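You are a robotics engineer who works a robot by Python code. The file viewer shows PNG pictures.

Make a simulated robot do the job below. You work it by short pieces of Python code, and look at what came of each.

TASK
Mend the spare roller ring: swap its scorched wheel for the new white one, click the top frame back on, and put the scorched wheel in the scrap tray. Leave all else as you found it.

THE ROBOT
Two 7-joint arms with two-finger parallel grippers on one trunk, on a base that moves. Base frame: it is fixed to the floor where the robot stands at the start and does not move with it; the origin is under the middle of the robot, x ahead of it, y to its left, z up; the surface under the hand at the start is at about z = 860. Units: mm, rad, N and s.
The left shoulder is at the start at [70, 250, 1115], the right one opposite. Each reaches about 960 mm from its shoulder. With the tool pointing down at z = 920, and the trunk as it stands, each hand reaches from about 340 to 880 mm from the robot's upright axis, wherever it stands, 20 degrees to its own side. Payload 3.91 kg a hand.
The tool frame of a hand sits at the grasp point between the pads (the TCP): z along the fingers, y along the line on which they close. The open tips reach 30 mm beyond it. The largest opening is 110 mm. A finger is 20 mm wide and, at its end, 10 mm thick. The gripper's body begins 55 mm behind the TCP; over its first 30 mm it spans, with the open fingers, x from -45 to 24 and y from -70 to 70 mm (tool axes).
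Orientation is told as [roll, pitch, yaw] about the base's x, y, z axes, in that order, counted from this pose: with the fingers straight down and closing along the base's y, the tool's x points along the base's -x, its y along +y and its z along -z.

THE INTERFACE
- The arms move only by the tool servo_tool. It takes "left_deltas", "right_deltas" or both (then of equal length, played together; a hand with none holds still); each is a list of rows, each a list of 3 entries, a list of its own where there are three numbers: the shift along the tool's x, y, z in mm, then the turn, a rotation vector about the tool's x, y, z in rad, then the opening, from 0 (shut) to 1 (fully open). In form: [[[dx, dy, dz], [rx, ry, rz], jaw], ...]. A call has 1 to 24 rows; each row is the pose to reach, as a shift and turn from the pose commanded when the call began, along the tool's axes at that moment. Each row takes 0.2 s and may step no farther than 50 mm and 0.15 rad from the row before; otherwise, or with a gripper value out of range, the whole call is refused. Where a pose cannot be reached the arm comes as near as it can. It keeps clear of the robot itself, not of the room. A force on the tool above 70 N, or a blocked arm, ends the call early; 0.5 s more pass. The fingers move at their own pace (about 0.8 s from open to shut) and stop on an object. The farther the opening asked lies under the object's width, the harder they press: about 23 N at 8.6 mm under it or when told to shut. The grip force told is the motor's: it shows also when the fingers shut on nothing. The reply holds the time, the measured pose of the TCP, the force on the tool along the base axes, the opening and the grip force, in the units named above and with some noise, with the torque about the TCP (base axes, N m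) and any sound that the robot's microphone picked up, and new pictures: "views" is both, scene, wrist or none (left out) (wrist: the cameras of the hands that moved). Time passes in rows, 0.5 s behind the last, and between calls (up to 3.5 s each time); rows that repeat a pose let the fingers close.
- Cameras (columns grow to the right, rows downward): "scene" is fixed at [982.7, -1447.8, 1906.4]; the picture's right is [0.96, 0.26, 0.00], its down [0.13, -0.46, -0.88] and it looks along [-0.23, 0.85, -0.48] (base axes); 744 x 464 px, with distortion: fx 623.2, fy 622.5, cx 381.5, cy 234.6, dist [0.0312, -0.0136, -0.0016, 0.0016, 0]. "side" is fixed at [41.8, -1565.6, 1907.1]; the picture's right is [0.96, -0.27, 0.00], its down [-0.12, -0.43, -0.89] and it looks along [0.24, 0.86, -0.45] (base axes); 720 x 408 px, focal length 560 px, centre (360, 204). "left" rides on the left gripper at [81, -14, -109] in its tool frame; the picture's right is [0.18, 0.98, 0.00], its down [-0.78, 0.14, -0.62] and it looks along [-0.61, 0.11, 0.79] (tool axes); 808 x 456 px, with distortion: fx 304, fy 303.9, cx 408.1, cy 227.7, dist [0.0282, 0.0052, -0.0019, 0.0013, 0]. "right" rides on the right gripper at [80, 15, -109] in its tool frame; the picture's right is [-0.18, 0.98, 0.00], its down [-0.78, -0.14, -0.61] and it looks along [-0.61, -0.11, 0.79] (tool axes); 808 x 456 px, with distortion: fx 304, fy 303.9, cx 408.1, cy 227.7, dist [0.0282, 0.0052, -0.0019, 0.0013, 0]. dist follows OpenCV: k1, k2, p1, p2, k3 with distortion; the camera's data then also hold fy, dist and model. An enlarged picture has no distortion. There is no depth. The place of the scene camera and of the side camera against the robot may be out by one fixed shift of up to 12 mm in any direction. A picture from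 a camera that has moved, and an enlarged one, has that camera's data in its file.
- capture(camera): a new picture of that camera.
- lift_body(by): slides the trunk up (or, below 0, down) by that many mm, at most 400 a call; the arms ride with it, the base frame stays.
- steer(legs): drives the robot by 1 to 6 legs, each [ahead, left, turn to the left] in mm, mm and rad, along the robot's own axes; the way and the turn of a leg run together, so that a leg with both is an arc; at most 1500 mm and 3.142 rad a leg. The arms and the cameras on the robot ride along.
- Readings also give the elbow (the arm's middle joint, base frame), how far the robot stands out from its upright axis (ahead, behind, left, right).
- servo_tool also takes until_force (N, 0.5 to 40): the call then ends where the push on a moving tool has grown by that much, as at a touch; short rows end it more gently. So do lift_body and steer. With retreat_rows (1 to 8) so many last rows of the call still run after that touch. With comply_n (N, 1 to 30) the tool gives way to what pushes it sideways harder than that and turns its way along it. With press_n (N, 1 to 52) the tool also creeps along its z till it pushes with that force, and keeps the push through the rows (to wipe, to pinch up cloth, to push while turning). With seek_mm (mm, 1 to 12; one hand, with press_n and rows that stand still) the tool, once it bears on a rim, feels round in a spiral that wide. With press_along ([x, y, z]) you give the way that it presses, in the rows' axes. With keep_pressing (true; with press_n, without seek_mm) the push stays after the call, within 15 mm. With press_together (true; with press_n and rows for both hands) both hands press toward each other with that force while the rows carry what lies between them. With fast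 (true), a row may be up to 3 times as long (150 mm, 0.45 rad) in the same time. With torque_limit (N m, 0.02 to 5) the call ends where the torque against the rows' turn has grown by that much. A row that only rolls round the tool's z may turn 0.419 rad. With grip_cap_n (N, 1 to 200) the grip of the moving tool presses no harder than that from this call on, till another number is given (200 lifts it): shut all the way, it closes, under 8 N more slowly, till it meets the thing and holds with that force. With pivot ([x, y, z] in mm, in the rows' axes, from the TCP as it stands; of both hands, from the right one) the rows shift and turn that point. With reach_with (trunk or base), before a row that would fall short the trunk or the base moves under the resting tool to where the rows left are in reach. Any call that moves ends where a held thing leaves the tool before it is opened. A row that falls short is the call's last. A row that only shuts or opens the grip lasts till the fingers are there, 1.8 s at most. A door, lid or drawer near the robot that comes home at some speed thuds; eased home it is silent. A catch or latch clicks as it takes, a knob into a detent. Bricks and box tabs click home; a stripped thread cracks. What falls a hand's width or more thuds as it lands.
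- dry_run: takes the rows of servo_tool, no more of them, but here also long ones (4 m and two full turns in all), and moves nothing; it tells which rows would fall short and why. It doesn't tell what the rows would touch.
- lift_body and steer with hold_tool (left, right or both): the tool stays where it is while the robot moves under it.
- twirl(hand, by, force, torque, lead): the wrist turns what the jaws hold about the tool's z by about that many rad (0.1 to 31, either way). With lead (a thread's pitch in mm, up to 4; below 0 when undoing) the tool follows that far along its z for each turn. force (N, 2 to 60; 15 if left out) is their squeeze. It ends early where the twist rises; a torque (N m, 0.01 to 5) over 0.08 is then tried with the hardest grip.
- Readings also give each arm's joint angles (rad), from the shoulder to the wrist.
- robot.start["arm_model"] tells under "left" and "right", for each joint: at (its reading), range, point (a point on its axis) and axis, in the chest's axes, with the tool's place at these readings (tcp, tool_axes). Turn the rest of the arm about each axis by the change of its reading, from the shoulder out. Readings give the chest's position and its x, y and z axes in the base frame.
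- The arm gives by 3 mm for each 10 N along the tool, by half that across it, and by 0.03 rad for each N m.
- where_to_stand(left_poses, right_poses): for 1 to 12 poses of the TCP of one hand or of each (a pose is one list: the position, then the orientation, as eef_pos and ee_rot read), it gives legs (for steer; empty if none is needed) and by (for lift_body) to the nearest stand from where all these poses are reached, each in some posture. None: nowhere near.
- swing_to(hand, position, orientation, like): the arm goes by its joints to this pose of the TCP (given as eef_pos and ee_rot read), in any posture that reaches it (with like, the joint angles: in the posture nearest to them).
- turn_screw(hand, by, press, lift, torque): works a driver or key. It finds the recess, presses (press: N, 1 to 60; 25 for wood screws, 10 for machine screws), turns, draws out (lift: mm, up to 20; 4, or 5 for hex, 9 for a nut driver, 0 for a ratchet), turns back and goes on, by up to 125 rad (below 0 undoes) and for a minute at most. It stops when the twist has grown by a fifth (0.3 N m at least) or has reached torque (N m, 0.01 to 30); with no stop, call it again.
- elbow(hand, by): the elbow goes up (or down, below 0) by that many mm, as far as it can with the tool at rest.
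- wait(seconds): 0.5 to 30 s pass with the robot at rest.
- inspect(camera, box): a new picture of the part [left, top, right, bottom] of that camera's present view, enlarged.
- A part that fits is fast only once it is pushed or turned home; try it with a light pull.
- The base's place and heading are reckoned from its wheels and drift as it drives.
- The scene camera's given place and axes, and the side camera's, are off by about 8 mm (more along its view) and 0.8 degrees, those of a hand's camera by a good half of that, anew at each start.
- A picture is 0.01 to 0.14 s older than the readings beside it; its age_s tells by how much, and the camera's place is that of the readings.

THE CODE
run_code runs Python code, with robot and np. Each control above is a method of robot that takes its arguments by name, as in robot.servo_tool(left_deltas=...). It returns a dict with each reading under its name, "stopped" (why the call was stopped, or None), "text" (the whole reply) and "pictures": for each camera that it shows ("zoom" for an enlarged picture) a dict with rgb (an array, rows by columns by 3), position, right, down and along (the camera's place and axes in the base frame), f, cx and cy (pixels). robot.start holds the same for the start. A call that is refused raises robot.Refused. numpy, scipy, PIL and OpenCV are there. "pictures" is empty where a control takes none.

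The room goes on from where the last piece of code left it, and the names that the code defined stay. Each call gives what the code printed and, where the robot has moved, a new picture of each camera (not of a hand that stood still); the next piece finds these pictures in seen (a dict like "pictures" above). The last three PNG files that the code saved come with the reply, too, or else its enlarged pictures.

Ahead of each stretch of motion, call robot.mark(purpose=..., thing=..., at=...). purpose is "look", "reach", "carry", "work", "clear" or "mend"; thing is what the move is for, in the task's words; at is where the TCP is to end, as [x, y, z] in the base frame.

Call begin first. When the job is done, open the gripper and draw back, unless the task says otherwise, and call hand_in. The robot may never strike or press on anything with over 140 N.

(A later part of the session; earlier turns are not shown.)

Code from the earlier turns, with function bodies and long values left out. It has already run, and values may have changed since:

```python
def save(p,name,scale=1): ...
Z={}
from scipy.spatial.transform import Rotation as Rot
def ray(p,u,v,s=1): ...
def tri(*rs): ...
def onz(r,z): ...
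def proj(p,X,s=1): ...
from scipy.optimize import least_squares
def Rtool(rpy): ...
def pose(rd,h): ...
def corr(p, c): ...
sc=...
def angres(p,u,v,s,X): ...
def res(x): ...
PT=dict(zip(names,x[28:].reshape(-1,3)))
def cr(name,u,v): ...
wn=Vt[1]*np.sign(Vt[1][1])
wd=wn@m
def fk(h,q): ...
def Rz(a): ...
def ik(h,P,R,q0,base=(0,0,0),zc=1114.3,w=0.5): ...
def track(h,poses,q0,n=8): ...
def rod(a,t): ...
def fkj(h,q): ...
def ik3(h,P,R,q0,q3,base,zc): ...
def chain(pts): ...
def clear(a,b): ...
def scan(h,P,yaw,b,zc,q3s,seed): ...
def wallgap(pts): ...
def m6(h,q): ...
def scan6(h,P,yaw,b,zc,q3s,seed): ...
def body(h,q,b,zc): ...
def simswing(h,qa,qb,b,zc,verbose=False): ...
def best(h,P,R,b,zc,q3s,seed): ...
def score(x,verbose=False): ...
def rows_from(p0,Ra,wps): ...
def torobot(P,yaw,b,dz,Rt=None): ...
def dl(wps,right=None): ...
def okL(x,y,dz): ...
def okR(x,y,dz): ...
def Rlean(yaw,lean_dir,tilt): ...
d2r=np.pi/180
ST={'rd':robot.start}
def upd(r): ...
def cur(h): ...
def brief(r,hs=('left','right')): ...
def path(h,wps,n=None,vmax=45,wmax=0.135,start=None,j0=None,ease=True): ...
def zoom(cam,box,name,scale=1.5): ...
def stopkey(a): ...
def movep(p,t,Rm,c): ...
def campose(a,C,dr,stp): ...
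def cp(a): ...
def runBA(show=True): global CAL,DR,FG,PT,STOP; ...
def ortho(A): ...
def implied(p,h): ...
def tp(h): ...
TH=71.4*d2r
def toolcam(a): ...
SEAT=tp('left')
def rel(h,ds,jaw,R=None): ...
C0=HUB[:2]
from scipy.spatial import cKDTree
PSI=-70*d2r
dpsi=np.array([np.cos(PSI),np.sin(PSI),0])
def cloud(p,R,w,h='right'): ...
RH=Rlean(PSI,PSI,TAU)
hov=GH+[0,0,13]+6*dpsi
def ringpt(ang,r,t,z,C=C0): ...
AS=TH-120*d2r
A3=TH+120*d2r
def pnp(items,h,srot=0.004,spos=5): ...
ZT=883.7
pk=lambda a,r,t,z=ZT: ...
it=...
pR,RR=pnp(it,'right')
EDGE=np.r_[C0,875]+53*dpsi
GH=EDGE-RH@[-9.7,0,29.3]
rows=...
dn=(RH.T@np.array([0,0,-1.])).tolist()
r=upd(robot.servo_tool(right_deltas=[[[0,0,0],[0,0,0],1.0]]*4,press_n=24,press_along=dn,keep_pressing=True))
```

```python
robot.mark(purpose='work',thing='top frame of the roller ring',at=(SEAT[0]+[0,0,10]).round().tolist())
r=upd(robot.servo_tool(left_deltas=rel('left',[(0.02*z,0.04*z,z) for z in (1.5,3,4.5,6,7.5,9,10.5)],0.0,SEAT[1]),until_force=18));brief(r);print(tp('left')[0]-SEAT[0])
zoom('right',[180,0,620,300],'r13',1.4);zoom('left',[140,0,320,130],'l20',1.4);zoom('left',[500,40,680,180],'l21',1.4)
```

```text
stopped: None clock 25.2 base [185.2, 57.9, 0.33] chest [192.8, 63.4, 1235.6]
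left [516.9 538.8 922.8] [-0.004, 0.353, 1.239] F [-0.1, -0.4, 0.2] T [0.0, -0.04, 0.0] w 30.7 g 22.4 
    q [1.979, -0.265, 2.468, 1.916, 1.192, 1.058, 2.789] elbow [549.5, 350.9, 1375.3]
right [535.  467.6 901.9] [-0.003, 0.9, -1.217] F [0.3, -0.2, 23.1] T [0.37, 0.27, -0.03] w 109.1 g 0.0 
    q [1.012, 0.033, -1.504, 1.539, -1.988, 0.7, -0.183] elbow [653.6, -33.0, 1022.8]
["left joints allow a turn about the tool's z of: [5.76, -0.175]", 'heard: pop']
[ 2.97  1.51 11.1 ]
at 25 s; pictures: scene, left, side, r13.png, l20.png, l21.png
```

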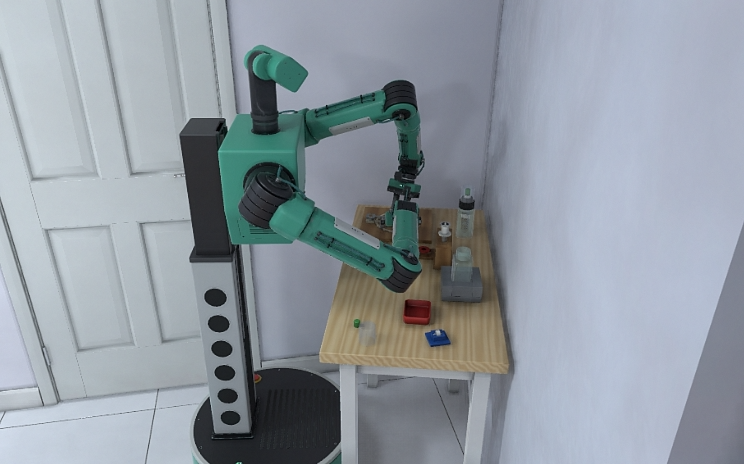

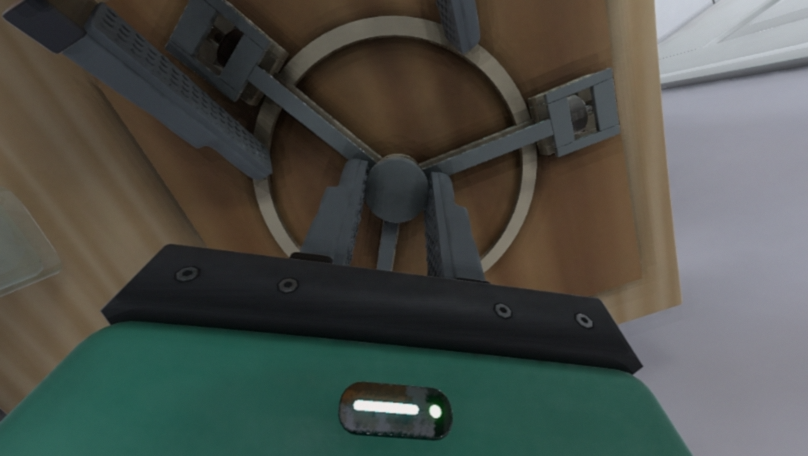

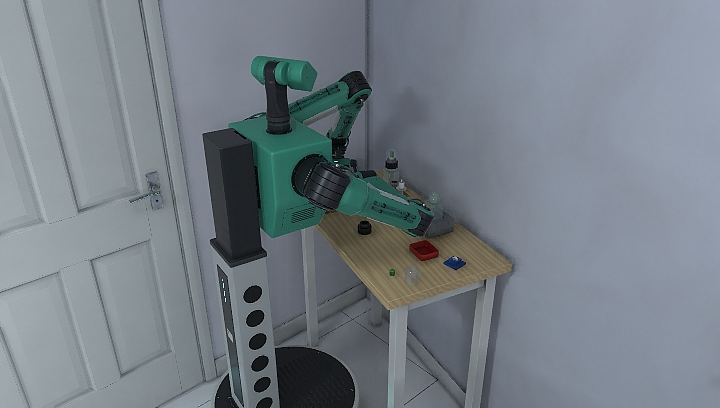

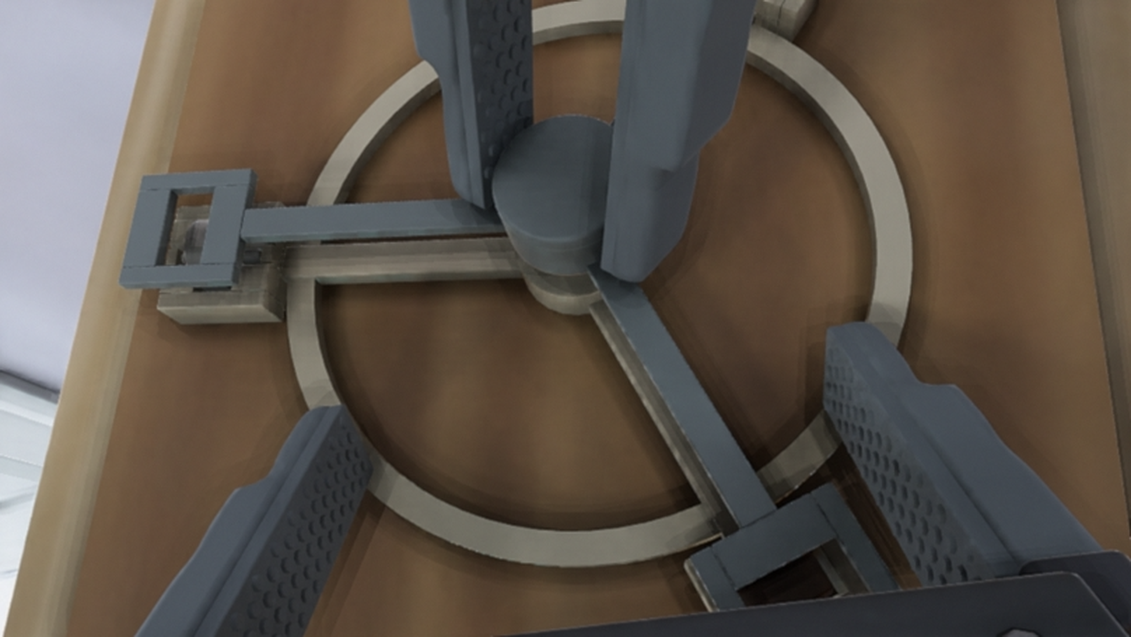

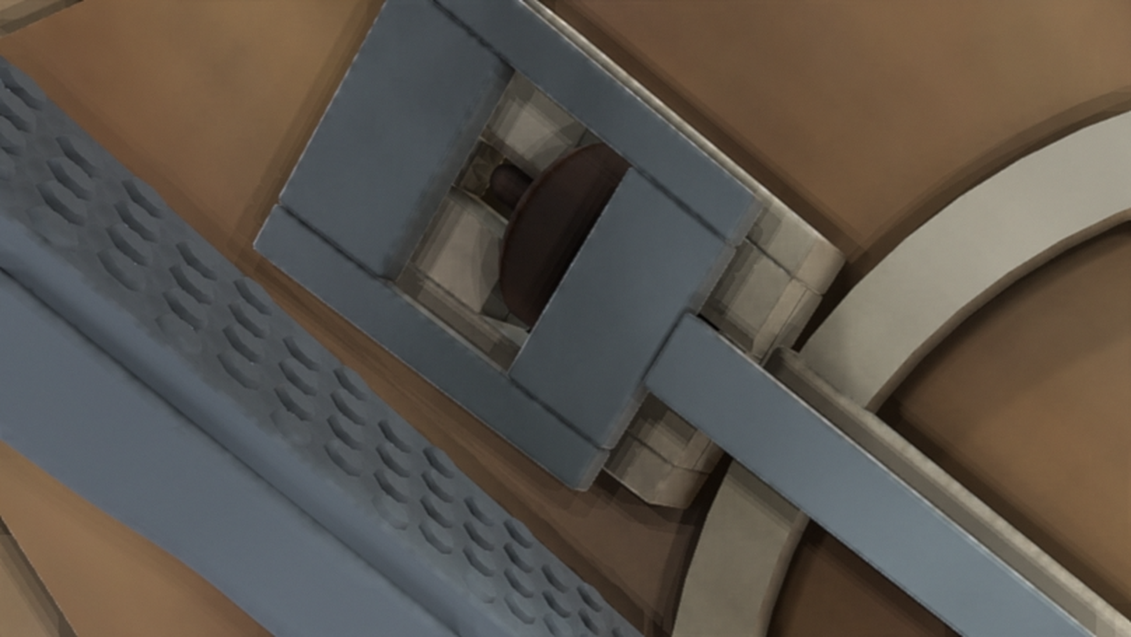

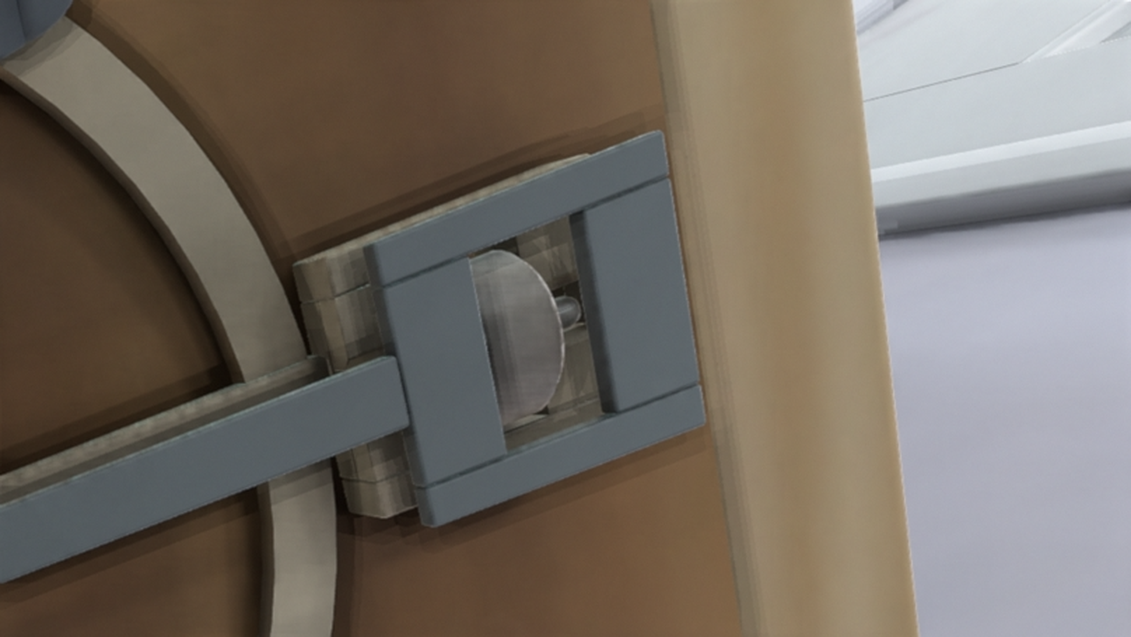

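```python
def frame_cloud():
    L=[]
    for a in (TH,AS,A3):
        L+=[ringpt(a,r_,0,z) for r_ in np.arange(0,85,6) for z in(881,884)]+[ringpt(a,r_,t,z) for r_ in np.linspace(84,116,6) for t in np.linspace(-16,16,6) for z in(881,884)]
    return (np.array(L)-SEAT[0])@SEAT[1]
FC=frame_cloud()
def play(st,rows): return [(st[0]+st[1]@r_[0],st[1]@Rot.from_rotvec(r_[1]).as_matrix(),110*r_[2]) for r_ in rows]
OBS=np.array([[727,299,1000],[727,299,960],[712,375,965],[808,160,995],[549,206,895],[765,520,1040],[765,520,980]])
def gaps(Ls,Rs,frame=True):
    for i,(l,r_) in enumerate(zip(Ls,Rs)):
        c=cloud(*r_);t=cKDTree(c);lc=cloud(l[0],l[1],31,'left')
        print(i,l[0].round(),r_[0].round(),'hand',round(t.query(lc)[0].min()),'frame',round(t.query(l[0]+FC@l[1].T)[0].min()),t.query(OBS)[0].round(),'zmin',round(c[:,2].min()),'wall',round((wd+12-lc[:,:2]@wn).min()))
YW=AS-np.pi/2;RW=Rtool([0,0,YW]);WS=ringpt(AS,99.6,0.3,881);print(np.degrees(YW),WS)
sL=(SEAT[0]+[0,0,11],SEAT[1]);sR=(GH.copy(),RH)
PARK=SEAT[0]+[-132,2,48]
la=path('left',[(SEAT[0]+[0,0,34],SEAT[1],0),(PARK,SEAT[1],0)],start=sL,j0=0,vmax=24)
la=rel('left',[(0,0,2)],0,SEAT[1])+la
ra=rows_from(*sR,[(GH+[0,0,5],RH,1),(GH+[0,0,13]+3*dpsi,RH,1)])
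s2=(GH+[0,0,13]+3*dpsi,RH)
ra2=path('right',[(GH+[0,0,30]+28*dpsi,Rlean(-78*d2r,PSI,46*d2r),1),(np.r_[WS[:2],950]+[-6,-18,0],Rlean(-112*d2r,PSI,20*d2r),0.6),(WS+[0,0,29.3+26],RW,0.25)],start=s2,j0=1)
ra+=rows_from(*sR,[(p_,R_,j/110) for p_,R_,j in play(s2,ra2)])
la+=[la[-1]]*(len(ra)-len(la));print(len(la),len(ra))
gaps(play(sL,la),play(sR,ra))
qr_,e,m,pR_=ik3('right',WS+[0,0,55],RW,[1.3,-.25,-1.6,1.2,-1.8,1.5,.8],-1.6,(185,58,.33),1235);print(qr_,pR_[3])
for q3 in(2.1,2.3,2.48):
    ql_,e,m,pL_=ik3('left',PARK,SEAT[1],ST['rd']['left_joint angles'],q3,(185,58,.33),1235);print(ql_,pL_[3],clear(pL_,pR_))
print(robot.dry_run(left_deltas=la,right_deltas=ra)['text'])
```

```text
-138.59999999999997 [580.89 455.99 881.  ]
15 15
0 [517. 539. 925.] [538. 465. 906.] hand 37 frame 8 [ 67.  80.  78. 184. 115. 173. 162.] zmin 879 wall 120
1 [517. 539. 936.] [539. 463. 914.] hand 40 frame 6 [ 68.  82.  79. 183. 119. 171. 162.] zmin 887 wall 120
2 [517. 539. 948.] [543. 451. 922.] hand 50 frame 1 [ 72.  85.  77. 179. 124. 171. 162.] zmin 892 wall 119
3 [509. 539. 953.] [548. 439. 932.] hand 65 frame 5 [ 77.  90.  73. 179. 137. 170. 161.] zmin 897 wall 116
4 [493. 539. 956.] [554. 439. 937.] hand 56 frame 23 [ 86. 101.  72. 193. 153. 166. 157.] zmin 899 wall 108
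5 [468. 540. 958.] [560. 438. 942.] hand 51 frame 2 [ 93. 112.  72. 208. 166. 161. 153.] zmin 901 wall 97
6 [437. 540. 960.] [565. 438. 946.] hand 67 frame 1 [102. 114.  73. 223. 174. 154. 151.] zmin 903 wall 83
7 [404. 541. 960.] [569. 438. 948.] hand 81 frame 22 [108. 115.  73. 237. 179. 141. 149.] zmin 906 wall 68
8 [385. 541. 960.] [573. 438. 950.] hand 91 frame 48 [109. 117.  73. 249. 183. 129. 149.] zmin 907 wall 59
9 [385. 541. 960.] [575. 438. 950.] hand 90 frame 55 [111. 120.  74. 260. 186. 118. 147.] zmin 909 wall 59
10 [385. 541. 960.] [577. 440. 949.] hand 89 frame 63 [117. 125.  75. 271. 191. 111. 141.] zmin 911 wall 59
11 [385. 541. 960.] [579. 444. 946.] hand 85 frame 70 [125. 131.  77. 279. 198. 104. 134.] zmin 911 wall 59
12 [385. 541. 960.] [580. 449. 943.] hand 77 frame 77 [134. 138.  79. 288. 207.  96. 126.] zmin 910 wall 59
13 [385. 541. 960.] [581. 453. 939.] hand 71 frame 81 [141. 145.  82. 297. 211.  90. 119.] zmin 908 wall 59
14 [385. 541. 960.] [581. 456. 936.] hand 69 frame 82 [144. 148.  84. 302. 213.  87. 115.] zmin 906 wall 59
[ 1.34 -0.29 -1.6   1.15 -1.78  1.52  1.05] [ 636.7    90.36 1150.58]
[ 1.79 -0.37  2.1   2.21  1.39  1.33  2.35] [ 563.14  315.12 1311.34] 138.97747796098295
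[ 1.99 -0.23  2.3   2.21  1.26  1.08  2.41] [ 538.56  361.14 1386.06] 173.7544625441105
[ 2.17 -0.05  2.48  2.21  1.06  0.83  2.55] [ 491.7   421.69 1450.39] 205.13996245355182
every row is in reach
at 25 s; pictures: scene, side
```

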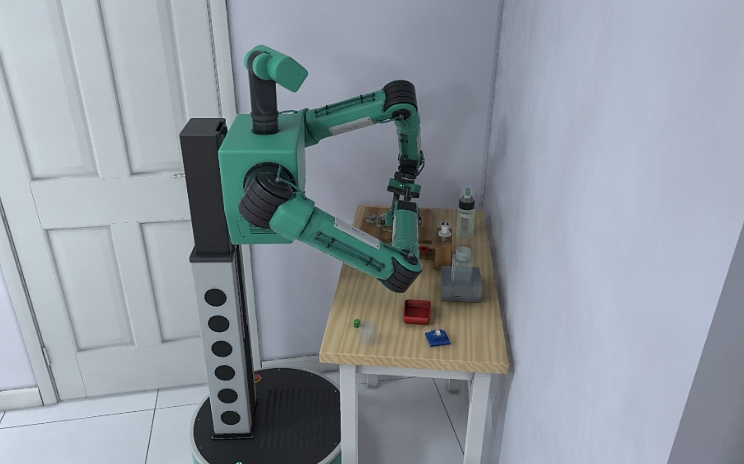

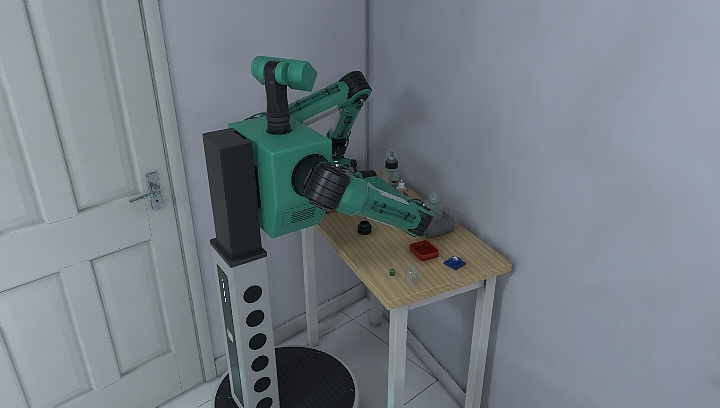

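```python
PARK=SEAT[0]+[-132,-12,46]
first=[(GH+[0,0,5],RH,1),(GH+[0,0,14]+3*dpsi,RH,1),(GH+[0,0,28]+16*dpsi,RH,1),(GH+[0,0,44]+38*dpsi,Rlean(-72*d2r,PSI,47*d2r),0.95)]
s2=first[-1][:2]
ra2=path('right',[(np.array([562,412,956]),Rlean(-84*d2r,PSI,37*d2r),0.7),(np.array([574,428,953]),Rlean(-115*d2r,PSI,16*d2r),0.35),(WS+[0,0,29.3+26],RW,0.25)],start=s2,j0=0.95,ease=False)
ra=rows_from(*sR,first+[(p_,R_,j/110) for p_,R_,j in play(s2,ra2)])
l0=[(SEAT[0]+[0,0,z],SEAT[1],0) for z in(11.5,12.5,15,21)]
l2=path('left',[(SEAT[0]+[-3,0,33],SEAT[1],0),(PARK,SEAT[1],0)],start=l0[-1][:2],j0=0,vmax=22)
la=rows_from(*sL,l0+[(p_,R_,0) for p_,R_,j in play(l0[-1][:2],l2)])
la+=[la[-1]]*(len(ra)-len(la));print(len(la),len(ra))
gaps(play(sL,la),play(sR,ra))
print(robot.dry_run(left_deltas=la,right_deltas=ra)['text'])
```

```text
15 15
0 [517. 539. 924.] [538. 465. 906.] hand 36 frame 8 [ 67.  80.  78. 184. 115. 173. 162.] zmin 879 wall 120
1 [517. 539. 925.] [539. 463. 915.] hand 37 frame 10 [ 68.  83.  79. 183. 120. 171. 162.] zmin 888 wall 120
2 [517. 539. 927.] [544. 450. 929.] hand 47 frame 11 [ 69.  84.  76. 176. 122. 170. 162.] zmin 902 wall 120
3 [517. 539. 933.] [551. 430. 945.] hand 60 frame 12 [ 73.  90.  70. 173. 135. 169. 166.] zmin 916 wall 120
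4 [515. 539. 944.] [557. 418. 952.] hand 67 frame 7 [ 80. 101.  70. 183. 144. 169. 167.] zmin 918 wall 119
5 [508. 539. 949.] [562. 412. 956.] hand 76 frame 14 [ 88. 103.  70. 195. 150. 168. 167.] zmin 919 wall 116
6 [495. 538. 952.] [565. 413. 956.] hand 76 frame 20 [ 94. 103.  71. 209. 157. 167. 165.] zmin 917 wall 111
7 [478. 536. 955.] [567. 415. 956.] hand 72 frame 11 [ 96. 106.  72. 222. 163. 163. 163.] zmin 916 wall 104
8 [455. 534. 957.] [570. 419. 955.] hand 76 frame 6 [100. 109.  73. 236. 168. 150. 162.] zmin 916 wall 96
9 [428. 531. 958.] [572. 423. 954.] hand 64 frame 19 [104. 114.  74. 249. 174. 136. 160.] zmin 915 wall 87
10 [401. 528. 958.] [574. 427. 953.] hand 73 frame 49 [109. 118.  74. 262. 181. 123. 152.] zmin 916 wall 77
11 [385. 527. 958.] [576. 432. 951.] hand 82 frame 70 [117. 124.  76. 269. 188. 114. 144.] zmin 915 wall 72
12 [385. 527. 958.] [578. 439. 947.] hand 76 frame 75 [126. 132.  77. 279. 197. 105. 135.] zmin 913 wall 72
13 [385. 527. 958.] [579. 447. 942.] hand 68 frame 81 [135. 140.  80. 290. 207.  96. 125.] zmin 910 wall 72
14 [385. 527. 958.] [581. 456. 936.] hand 64 frame 82 [144. 148.  84. 302. 213.  87. 115.] zmin 906 wall 72
every row is in reach
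at 25 s; pictures: scene, side
```

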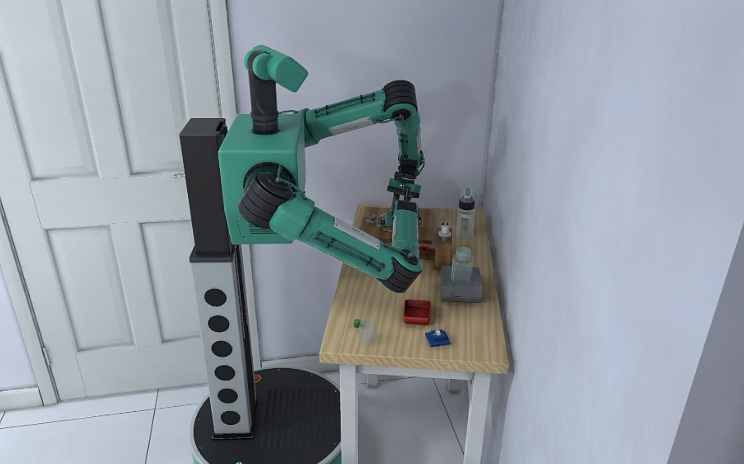

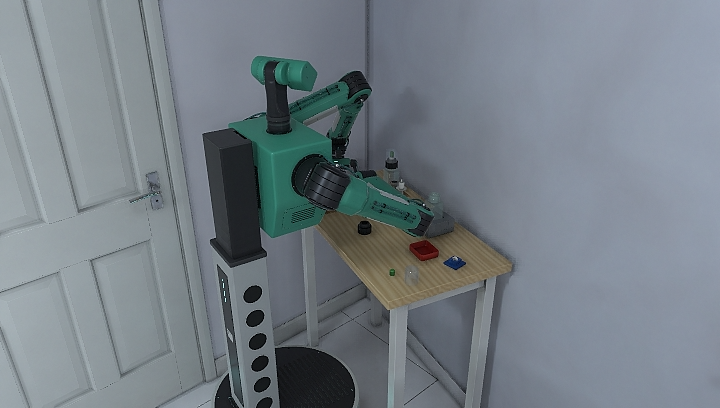

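```python
PARK=SEAT[0]+[-132,-12,36]
first=[(GH+[0,0,6],RH,1),(GH+[0,0,17]+3*dpsi,RH,1),(GH+[0,0,35]+17*dpsi,RH,1),(GH+[0,0,58]+38*dpsi,Rlean(-72*d2r,PSI,46*d2r),0.95)]
s2=first[-1][:2]
ra2=path('right',[(np.array([562,416,978]),Rlean(-84*d2r,PSI,36*d2r),0.7),(np.array([575,434,970]),Rlean(-115*d2r,PSI,16*d2r),0.35),(WS+[0,0,29.3+30],RW,0.25)],start=s2,j0=0.95,ease=False)
ra=rows_from(*sR,first+[(p_,R_,j/110) for p_,R_,j in play(s2,ra2)])
l0=[(SEAT[0]+[0,0,z],SEAT[1],0) for z in(11.5,12.5,15,20)]
l2=path('left',[(SEAT[0]+[-3,0,29],SEAT[1],0),(PARK,SEAT[1],0)],start=l0[-1][:2],j0=0,vmax=22)
la=rows_from(*sL,l0+[(p_,R_,0) for p_,R_,j in play(l0[-1][:2],l2)])
la+=[la[-1]]*(len(ra)-len(la));print(len(la),len(ra))
gaps(play(sL,la),play(sR,ra))
t=robot.dry_run(left_deltas=la,right_deltas=ra)['text'];print(t)
mg=min(cKDTree(cloud(*r_)).query(l[0]+FC@l[1].T)[0].min() for l,r_ in list(zip(play(sL,la),play(sR,ra)))[2:])
if 'every row' in t and mg>12:
    robot.mark(purpose='reach',thing='scorched wheel (top frame held aside)',at=(WS+[0,0,29.3]).round().tolist())
    r=upd(robot.servo_tool(left_deltas=la,right_deltas=ra));brief(r);print(tp('left')[0]-PARK,tp('right')[0]-WS)
    zoom('right',[300,90,500,230],'r14',1.4)
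```

```text
15 15
0 [517. 539. 924.] [538. 465. 907.] hand 36 frame 9 [ 67.  80.  78. 184. 116. 173. 162.] zmin 880 wall 120
1 [517. 539. 925.] [539. 463. 918.] hand 36 frame 12 [ 69.  84.  79. 184. 122. 170. 162.] zmin 891 wall 120
2 [517. 539. 927.] [544. 449. 936.] hand 46 frame 14 [ 71.  87.  77. 177. 127. 168. 163.] zmin 909 wall 120
3 [517. 539. 932.] [551. 430. 959.] hand 58 frame 26 [ 79. 101.  75. 183. 150. 166. 166.] zmin 930 wall 120
4 [514. 539. 941.] [557. 421. 971.] hand 64 frame 26 [ 90. 117.  76. 198. 159. 164. 169.] zmin 937 wall 118
5 [506. 539. 943.] [562. 416. 978.] hand 74 frame 33 [101. 116.  77. 212. 167. 162. 169.] zmin 941 wall 115
6 [492. 538. 945.] [565. 417. 978.] hand 77 frame 39 [100. 116.  78. 223. 173. 161. 166.] zmin 939 wall 109
7 [474. 536. 947.] [568. 420. 977.] hand 67 frame 34 [102. 117.  80. 234. 179. 159. 164.] zmin 937 wall 103
8 [452. 534. 948.] [570. 424. 975.] hand 70 frame 33 [106. 119.  82. 246. 184. 155. 161.] zmin 936 wall 95
9 [426. 531. 948.] [573. 429. 973.] hand 66 frame 36 [110. 122.  83. 259. 190. 141. 159.] zmin 934 wall 86
10 [400. 528. 948.] [575. 433. 970.] hand 73 frame 57 [115. 126.  83. 268. 196. 127. 157.] zmin 933 wall 77
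11 [385. 527. 948.] [577. 438. 966.] hand 82 frame 74 [122. 131.  85. 275. 202. 118. 150.] zmin 930 wall 72
12 [385. 527. 948.] [578. 444. 959.] hand 74 frame 78 [130. 137.  84. 283. 207. 108. 140.] zmin 925 wall 72
13 [385. 527. 948.] [580. 450. 950.] hand 67 frame 83 [137. 143.  84. 292. 213.  97. 129.] zmin 918 wall 72
14 [385. 527. 948.] [581. 456. 940.] hand 65 frame 88 [144. 149.  85. 302. 214.  88. 118.] zmin 910 wall 72
every row is in reach
stopped: None clock 29.4 base [185.2, 57.9, 0.33] chest [191.4, 65.1, 1236.5]
left [385.6 528.9 949.4] [-0.005, 0.353, 1.239] F [0.1, 0.1, -0.4] T [-0.02, -0.04, 0.01] w 30.7 g 22.7 
    q [2.066, -0.176, 2.41, 2.255, 1.248, 0.948, 2.417] elbow [526.2, 383.7, 1413.2]
right [577.1 459.7 929. ] [-0.008, 0.002, -2.412] F [1.2, 1.0, -0.1] T [0.0, -0.01, -0.01] w 27.4 g 0.0 
    q [1.269, -0.286, -1.527, 1.18, -1.888, 1.567, 1.059] elbow [635.2, 90.1, 1124.5]
["left joints allow a turn about the tool's z of: [5.585, -0.524]", "right joints allow a turn about the tool's z of: [2.094, -4.014]"]
[2.07 3.02 1.27] [-3.28  3.74 49.25]
at 29 s; pictures: scene, right, left, side, r14.png
```

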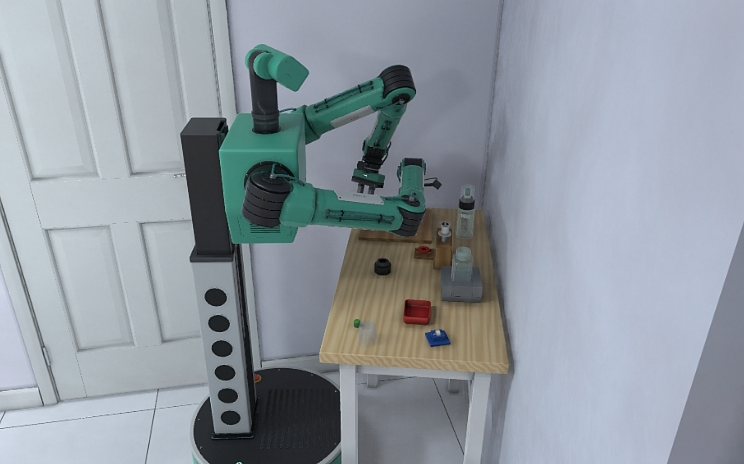

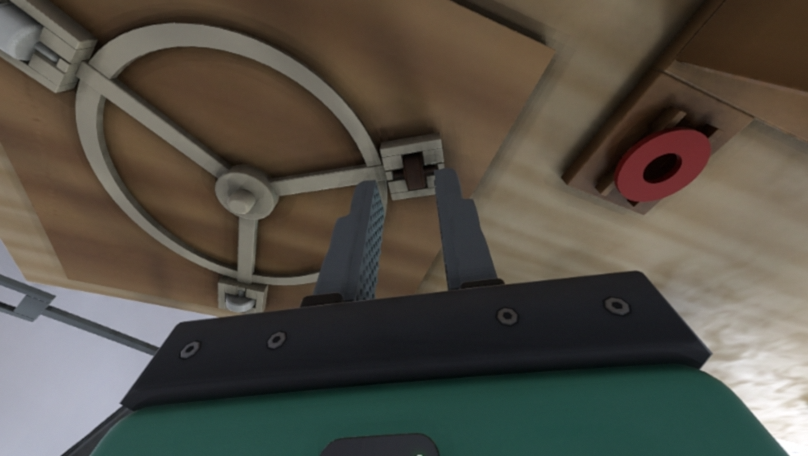

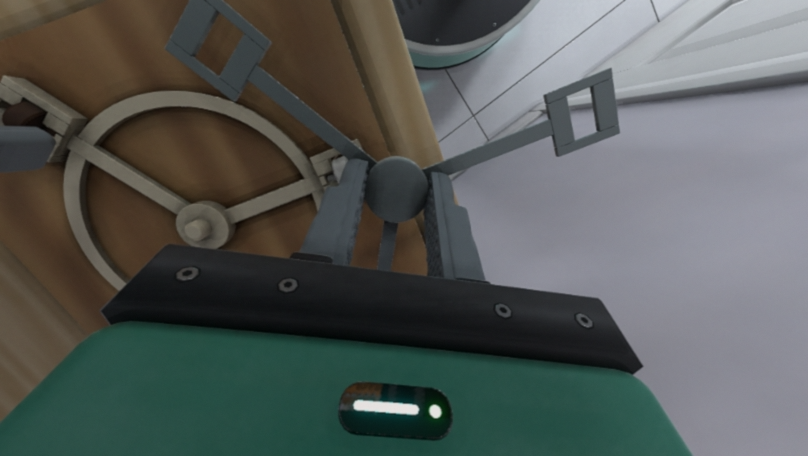

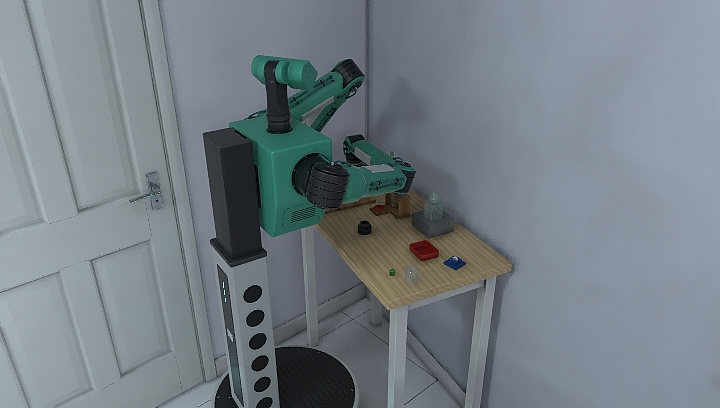

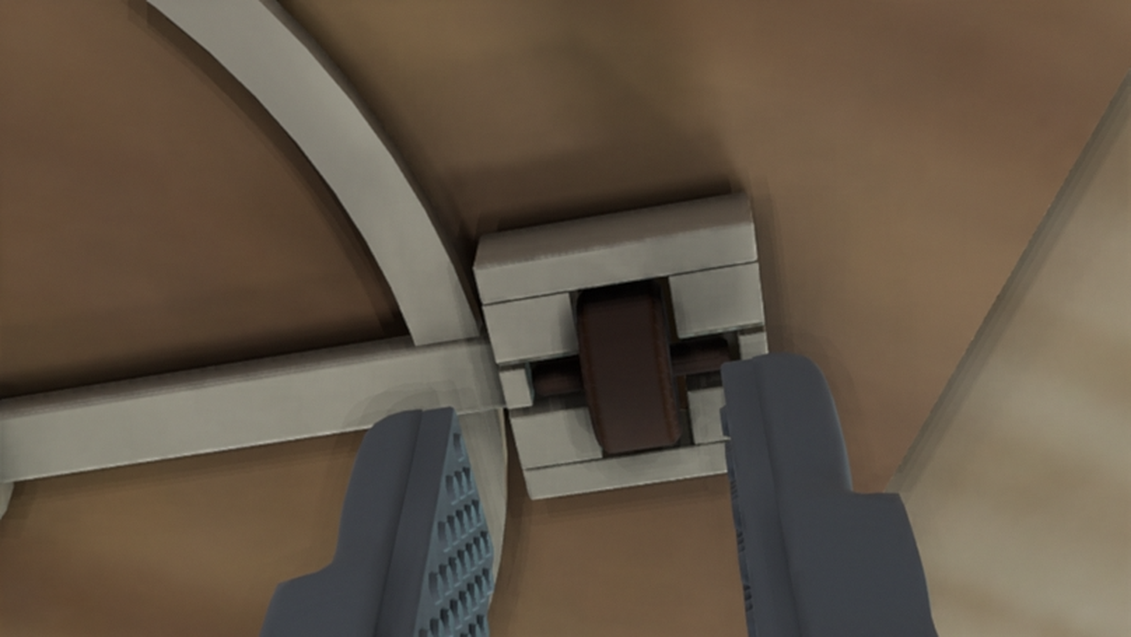

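```python
zoom('right',[365,125,465,210],'r15',1.4);zoom('right',[0,0,460,330],'r16',1.4);zoom('left',[0,50,380,290],'l22',1.4)
```

```text
at 29 s; pictures: r15.png, r16.png, l22.png
```

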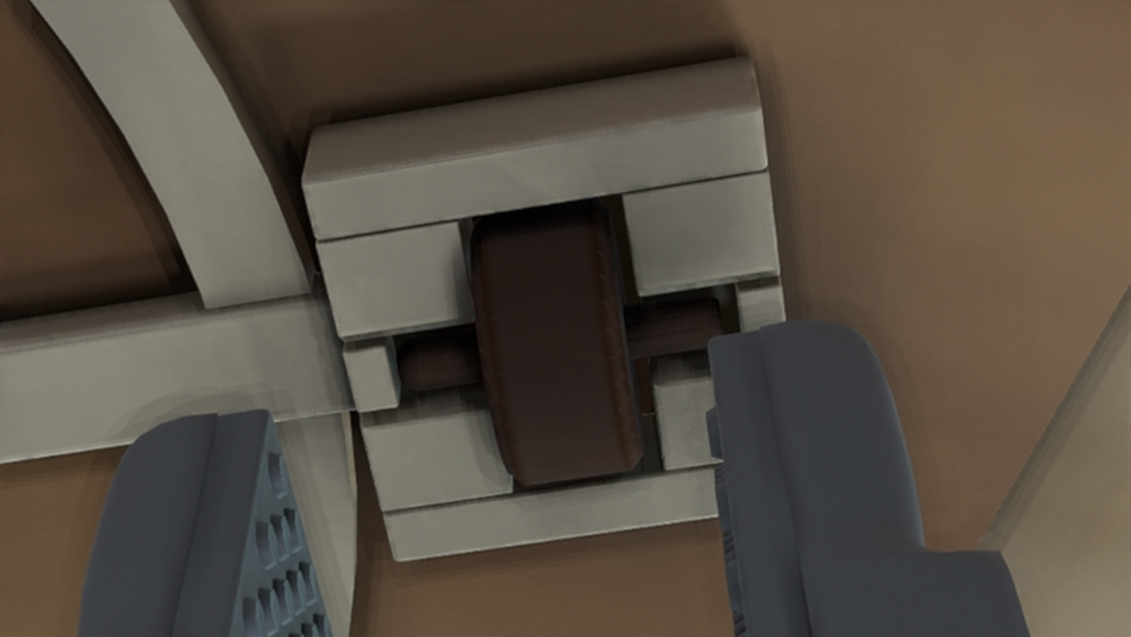

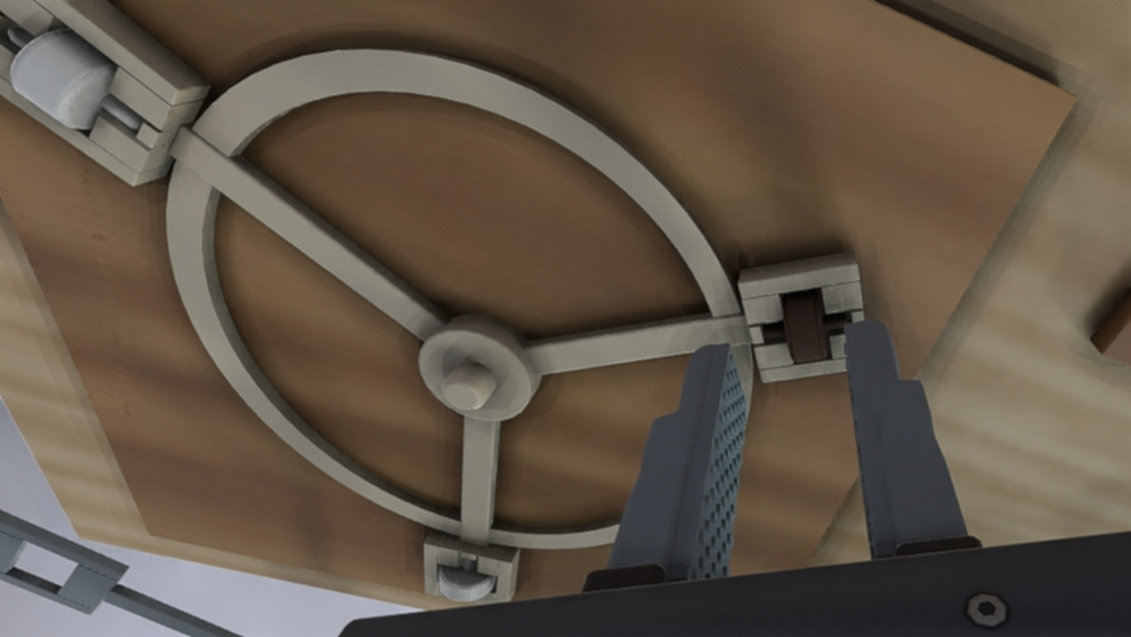

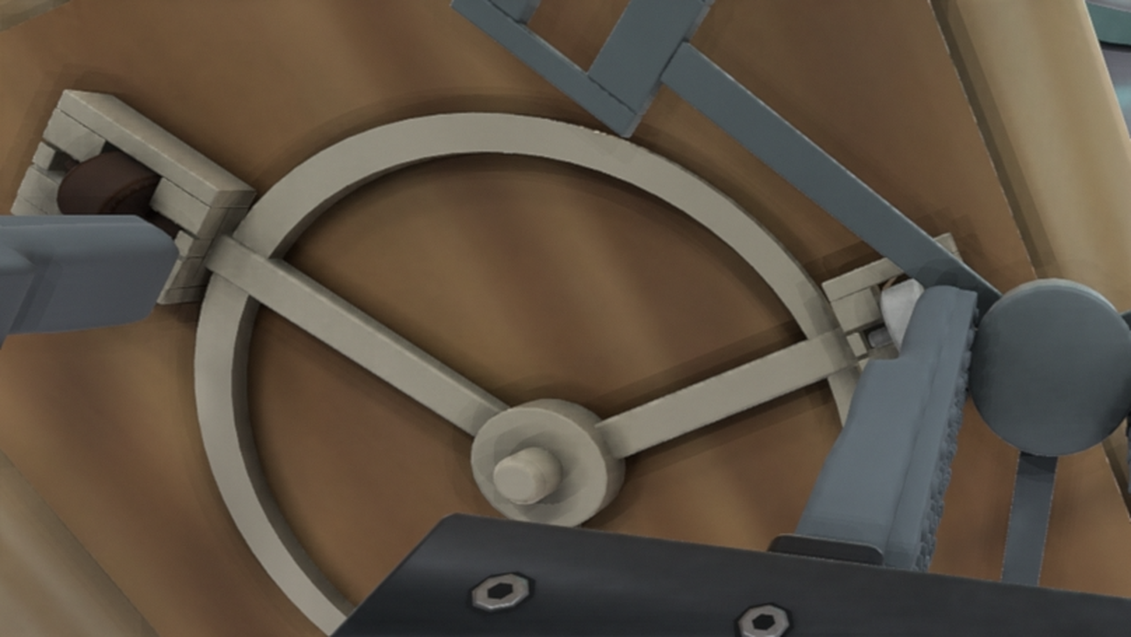

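```python
ZL=881.0
it=[('r15',302,181,pk(AS,-1,1,ZL)),('r15',760,107,pk(AS,1,1,ZL)),('r15',396,561,pk(AS,-1,-1,ZL)),('r15',314,127,pk(AS,-1,1,871.2)),('r15',749,56,pk(AS,1,1,871.2)),
('r16',173,104,pk(TH,-1,-1,ZL)),('r16',135,186,pk(TH,-1,1,ZL)),('r16',425,543,pk(A3,-1,-1,ZL)),('r16',476,376,np.r_[C0,ZL]),('r16',1075,97,PT['B_nr'])]
pR,RR=pnp(it,'right');print(pR-WS,Rot.from_matrix(RR@RW.T).as_rotvec()*1000)
def wray(a,u,v,p,R):
    o,d=ray(toolcam(a),u,v,sc[a]);return p+R@o,R@d
def loc(X,a=AS): return Rz(-a)@(X-np.r_[C0,0])-[100,0,0]
for nm,uv in dict(c1=(302,181),c2=(760,107),c3=(396,561),w1=(458,222),w2=(622,194),w3=(512,492),w4=(664,470),s1=(341,337),s2=(778,274),s3=(639,295),s4=(651,373),s5=(362,426),e1=(386,345),e2=(753,289)).items():
    print(nm,loc(onz(wray('r15',*uv,pR,RR),ZL)))
for nm,uv in dict(pinin=(398,368),pinout=(722,322),pin_e1=(680,300),pin_e2=(685,350)).items(): print(nm,loc(onz(wray('r15',*uv,pR,RR),879)))
for nm,uv in dict(wl=(487,390),wr=(636,380)).items(): print(nm,loc(onz(wray('r15',*uv,pR,RR),887)))
for nm,uv in dict(wtop=(575,480),wbot=(545,205)).items():
    o,d=wray('r15',*uv,pR,RR);o=loc(o);d=Rz(-AS)@d;print(nm,'line in (t,z): dist from (0,879)',np.cross(o[1:]-[0,879],d[1:])/np.linalg.norm(d[1:]))
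print(proj(toolcam('r15'),[[9.67,-13.7-.54,29.3],[9.67,13.7+.54,29.3]],1.4))
# new wheel from the earlier pictures
cb=np.mean([PT[k] for k in('bt1','bt2','bt3','bt4')],0);dd=(PT['bt3']-PT['bt2']+PT['bt4']-PT['bt1']);AB=np.arctan2(dd[1],dd[0]);print(cb,np.degrees(AB))
for a,uv in [('s2',(540,158)),('d2',(515,169)),('r7',(283,355))]:
    o,d=cr(a,*uv);o=Rz(-AB)@(o-cb);d=Rz(-AB)@d;print(a,np.cross(o[1:]-[0,-2],d[1:])/np.linalg.norm(d[1:]))
print(Rz(-AB)@(tri(cr('s2',450,254),cr('d2',462,268),cr('r7',336,270))[0]-cb))
```

```text
pnp shift [ 0.65 -2.01 -0.74] [-1.43  1.44  2.34] res mm [ 0.06  0.14 -0.27  0.2  -0.08  0.03  0.01  0.02 -0.2   0.03  2.41 -4.26 -0.27  0.15 -0.01 -0.04  0.24  0.54  0.04 -2.29]
[-2.63  1.73 48.51] [6.03 5.08 5.7 ]
c1 [-15.82  15.95 881.  ]
c2 [ 16.08  15.96 881.  ]
c3 [-15.72 -15.78 881.  ]
w1 [ -5.7   11.16 881.  ]
w2 [  5.95  11.31 881.  ]
w3 [ -5.74 -11.13 881.  ]
w4 [  5.92 -11.12 881.  ]
s1 [-15.75   3.78 881.  ]
s2 [ 16.03   3.49 881.  ]
s3 [  6.06   3.5  881.  ]
s4 [  6.06  -2.83 881.  ]
s5 [-15.8   -3.66 881.  ]
e1 [-12.66   2.61 881.  ]
e2 [ 14.15   2.62 881.  ]
pinin [-12.49  -0.4  879.  ]
pinout [ 11.67  -0.63 879.  ]
pin_e1 [  8.86   1.63 879.  ]
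pin_e2 [  8.71  -2.44 879.  ]
wl [ -5.35   0.97 887.  ]
wr [  5.17   0.02 887.  ]
wtop line in (t,z): dist from (0,879) 10.378817538522132
wbot line in (t,z): dist from (0,879) -9.60902114600321
[[268.72 408.83]
 [705.64 339.34]]
[785.78 -95.52 881.32] 27.7568301276066
s2 -10.544846848617377
d2 -9.30726320833577
r7 9.324536064923285
[-12.05   0.61  -1.17]
at 29 s; pictures: none, as the robot has not moved
```

```python
WS=ringpt(AS,100,0,ZL);GW=WS+[0,0,29.3+1.0]
rows=rows_from(pR,RR,[(GW+[0,0,11],RW,0.22),(GW+[0,0,5],RW,0.2),(GW+[0,0,1.5],RW,0.2),(GW,RW,0.2)])
r=upd(robot.servo_tool(right_deltas=rows,until_force=3));brief(r,['right'])
zoom('right',[345,135,470,230],'r17',1.4)
```

```text
stopped: None clock 30.8 base [185.2, 57.9, 0.33] chest [191.3, 64.9, 1236.5]
right [580.  457.1 911.3] [0.007, -0.001, -2.424] F [-0.3, 0.1, 1.3] T [0.03, -0.03, 0.02] w 22.0 g 0.0 
    q [1.251, -0.286, -1.55, 1.159, -1.901, 1.552, 1.056] elbow [630.1, 90.5, 1118.3]
["right joints allow a turn about the tool's z of: [2.094, -4.014]"]
at 31 s; pictures: scene, right, side, r17.png
```

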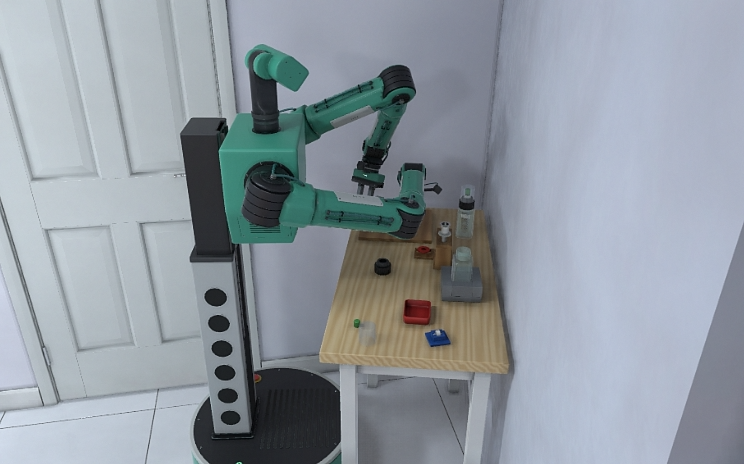

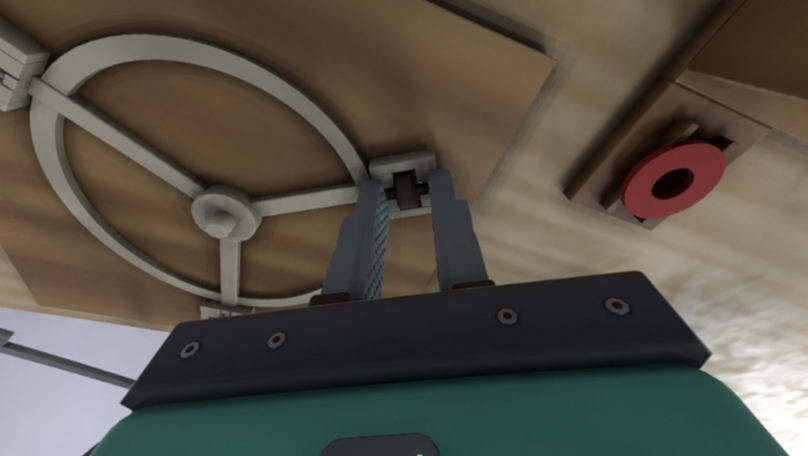

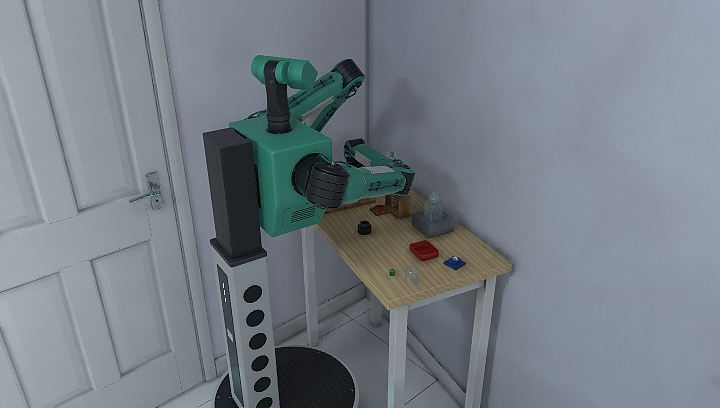

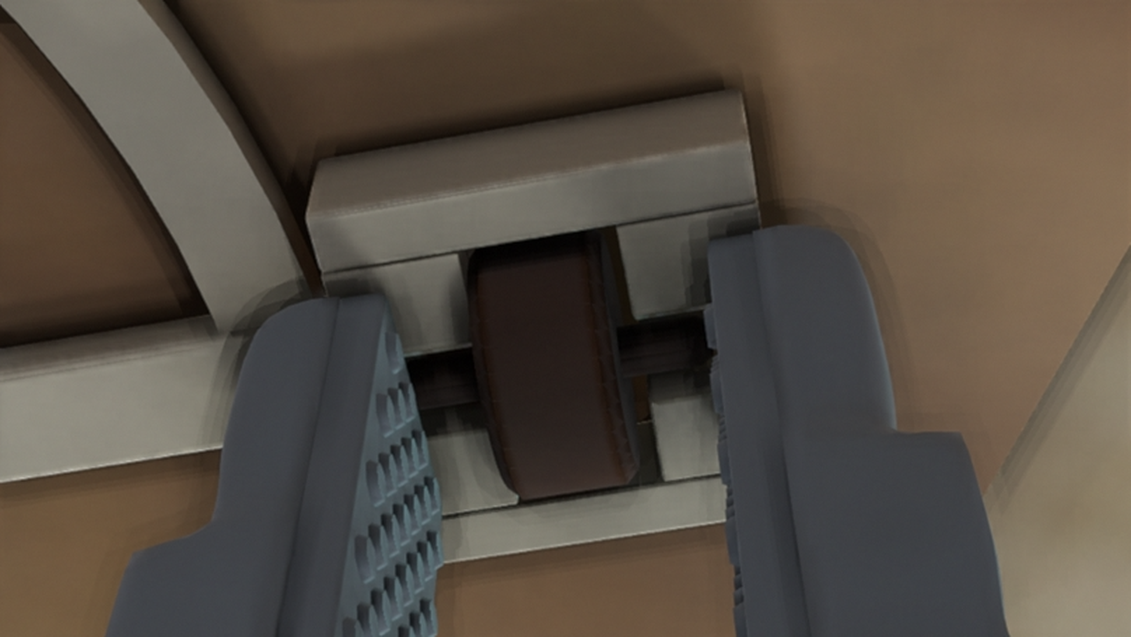

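```python
zoom('right',[0,0,460,330],'r18',1.4)
it=[('r17',305,219,pk(AS,-1,1,ZL)),('r17',750,139,pk(AS,1,1,ZL)),('r17',318,160,pk(AS,-1,1,871.2)),('r17',740,89,pk(AS,1,1,871.2)),
('r17',458,254,ringpt(AS,100-5.8,11.2,ZL)),('r17',616,227,ringpt(AS,105.9,11.2,ZL)),('r17',663,482,ringpt(AS,105.9,-11.2,ZL)),('r17',518,503,ringpt(AS,94.2,-11.2,ZL))]
pG,RG=pnp(it,'right');print(loc(pG),loc(pG+29.3*RG[:,2]),Rot.from_matrix(RG@RW.T).as_rotvec()*1000)
GRASP_imp=tp('right');GRASP_rd=cur('right');print(GRASP_imp[0],GRASP_rd[0])
```

```text
pnp shift [ 0.55 -1.15 -1.1 ] [-0.04 -0.07  0.61] res mm [ 0.06  0.   -0.21  0.35  0.07 -0.11 -0.17 -0.24 -0.07 -0.06  0.11 -0.04  0.19  0.03  0.02  0.15]
[  0.03  -0.13 911.37] [  0.18  -0.21 882.07] [-5.87 -1.21 -4.06]
[580.3  456.54 912.46] [580.  457.1 911.3]
at 31 s; pictures: r18.png
```

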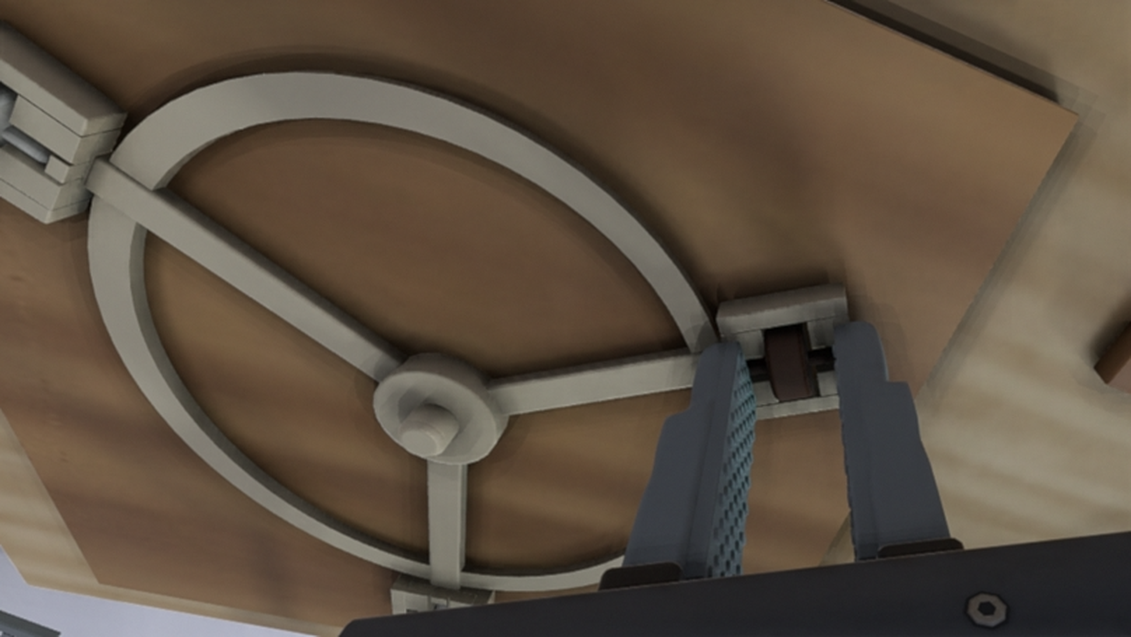

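```python
robot.mark(purpose='carry',thing='scorched wheel',at=(GW+[0,0,25]).round().tolist())
r=upd(robot.servo_tool(right_deltas=[[[0,0,-0.3],[0,0,0],0.0]]*2));brief(r,['right'])
zoom('right',[345,135,470,230],'r19',1.4)
if 6<r['right_width']<12:
    r=upd(robot.servo_tool(right_deltas=rel('right',[(0,0,z) for z in(3,8,15,24)],0.0,RG)));brief(r,['right'])
    zoom('right',[345,115,470,230],'r20',1.4)
```

```text
stopped: None clock 32.0 base [185.2, 57.9, 0.33] chest [191.3, 65.1, 1236.5]
right [581.1 455.4 911.6] [0.005, -0.002, -2.424] F [-0.5, 0.3, 0.3] T [0.01, 0.03, 0.0] w 9.2 g 23.0 
    q [1.251, -0.284, -1.55, 1.162, -1.901, 1.553, 1.058] elbow [633.8, 90.2, 1117.4]
["right joints allow a turn about the tool's z of: [2.094, -4.014]"]
stopped: None clock 33.3 base [185.2, 57.9, 0.33] chest [191.3, 65.1, 1236.5]
right [581.6 455.8 933.9] [0.007, -0.002, -2.424] F [-0.8, -0.1, -0.9] T [0.01, -0.01, -0.03] w 9.2 g 23.3 
    q [1.281, -0.281, -1.527, 1.185, -1.88, 1.583, 1.068] elbow [635.6, 88.8, 1128.9]
["right joints allow a turn about the tool's z of: [2.094, -4.014]"]
at 33 s; pictures: scene, right, side, r19.png, r20.png
```

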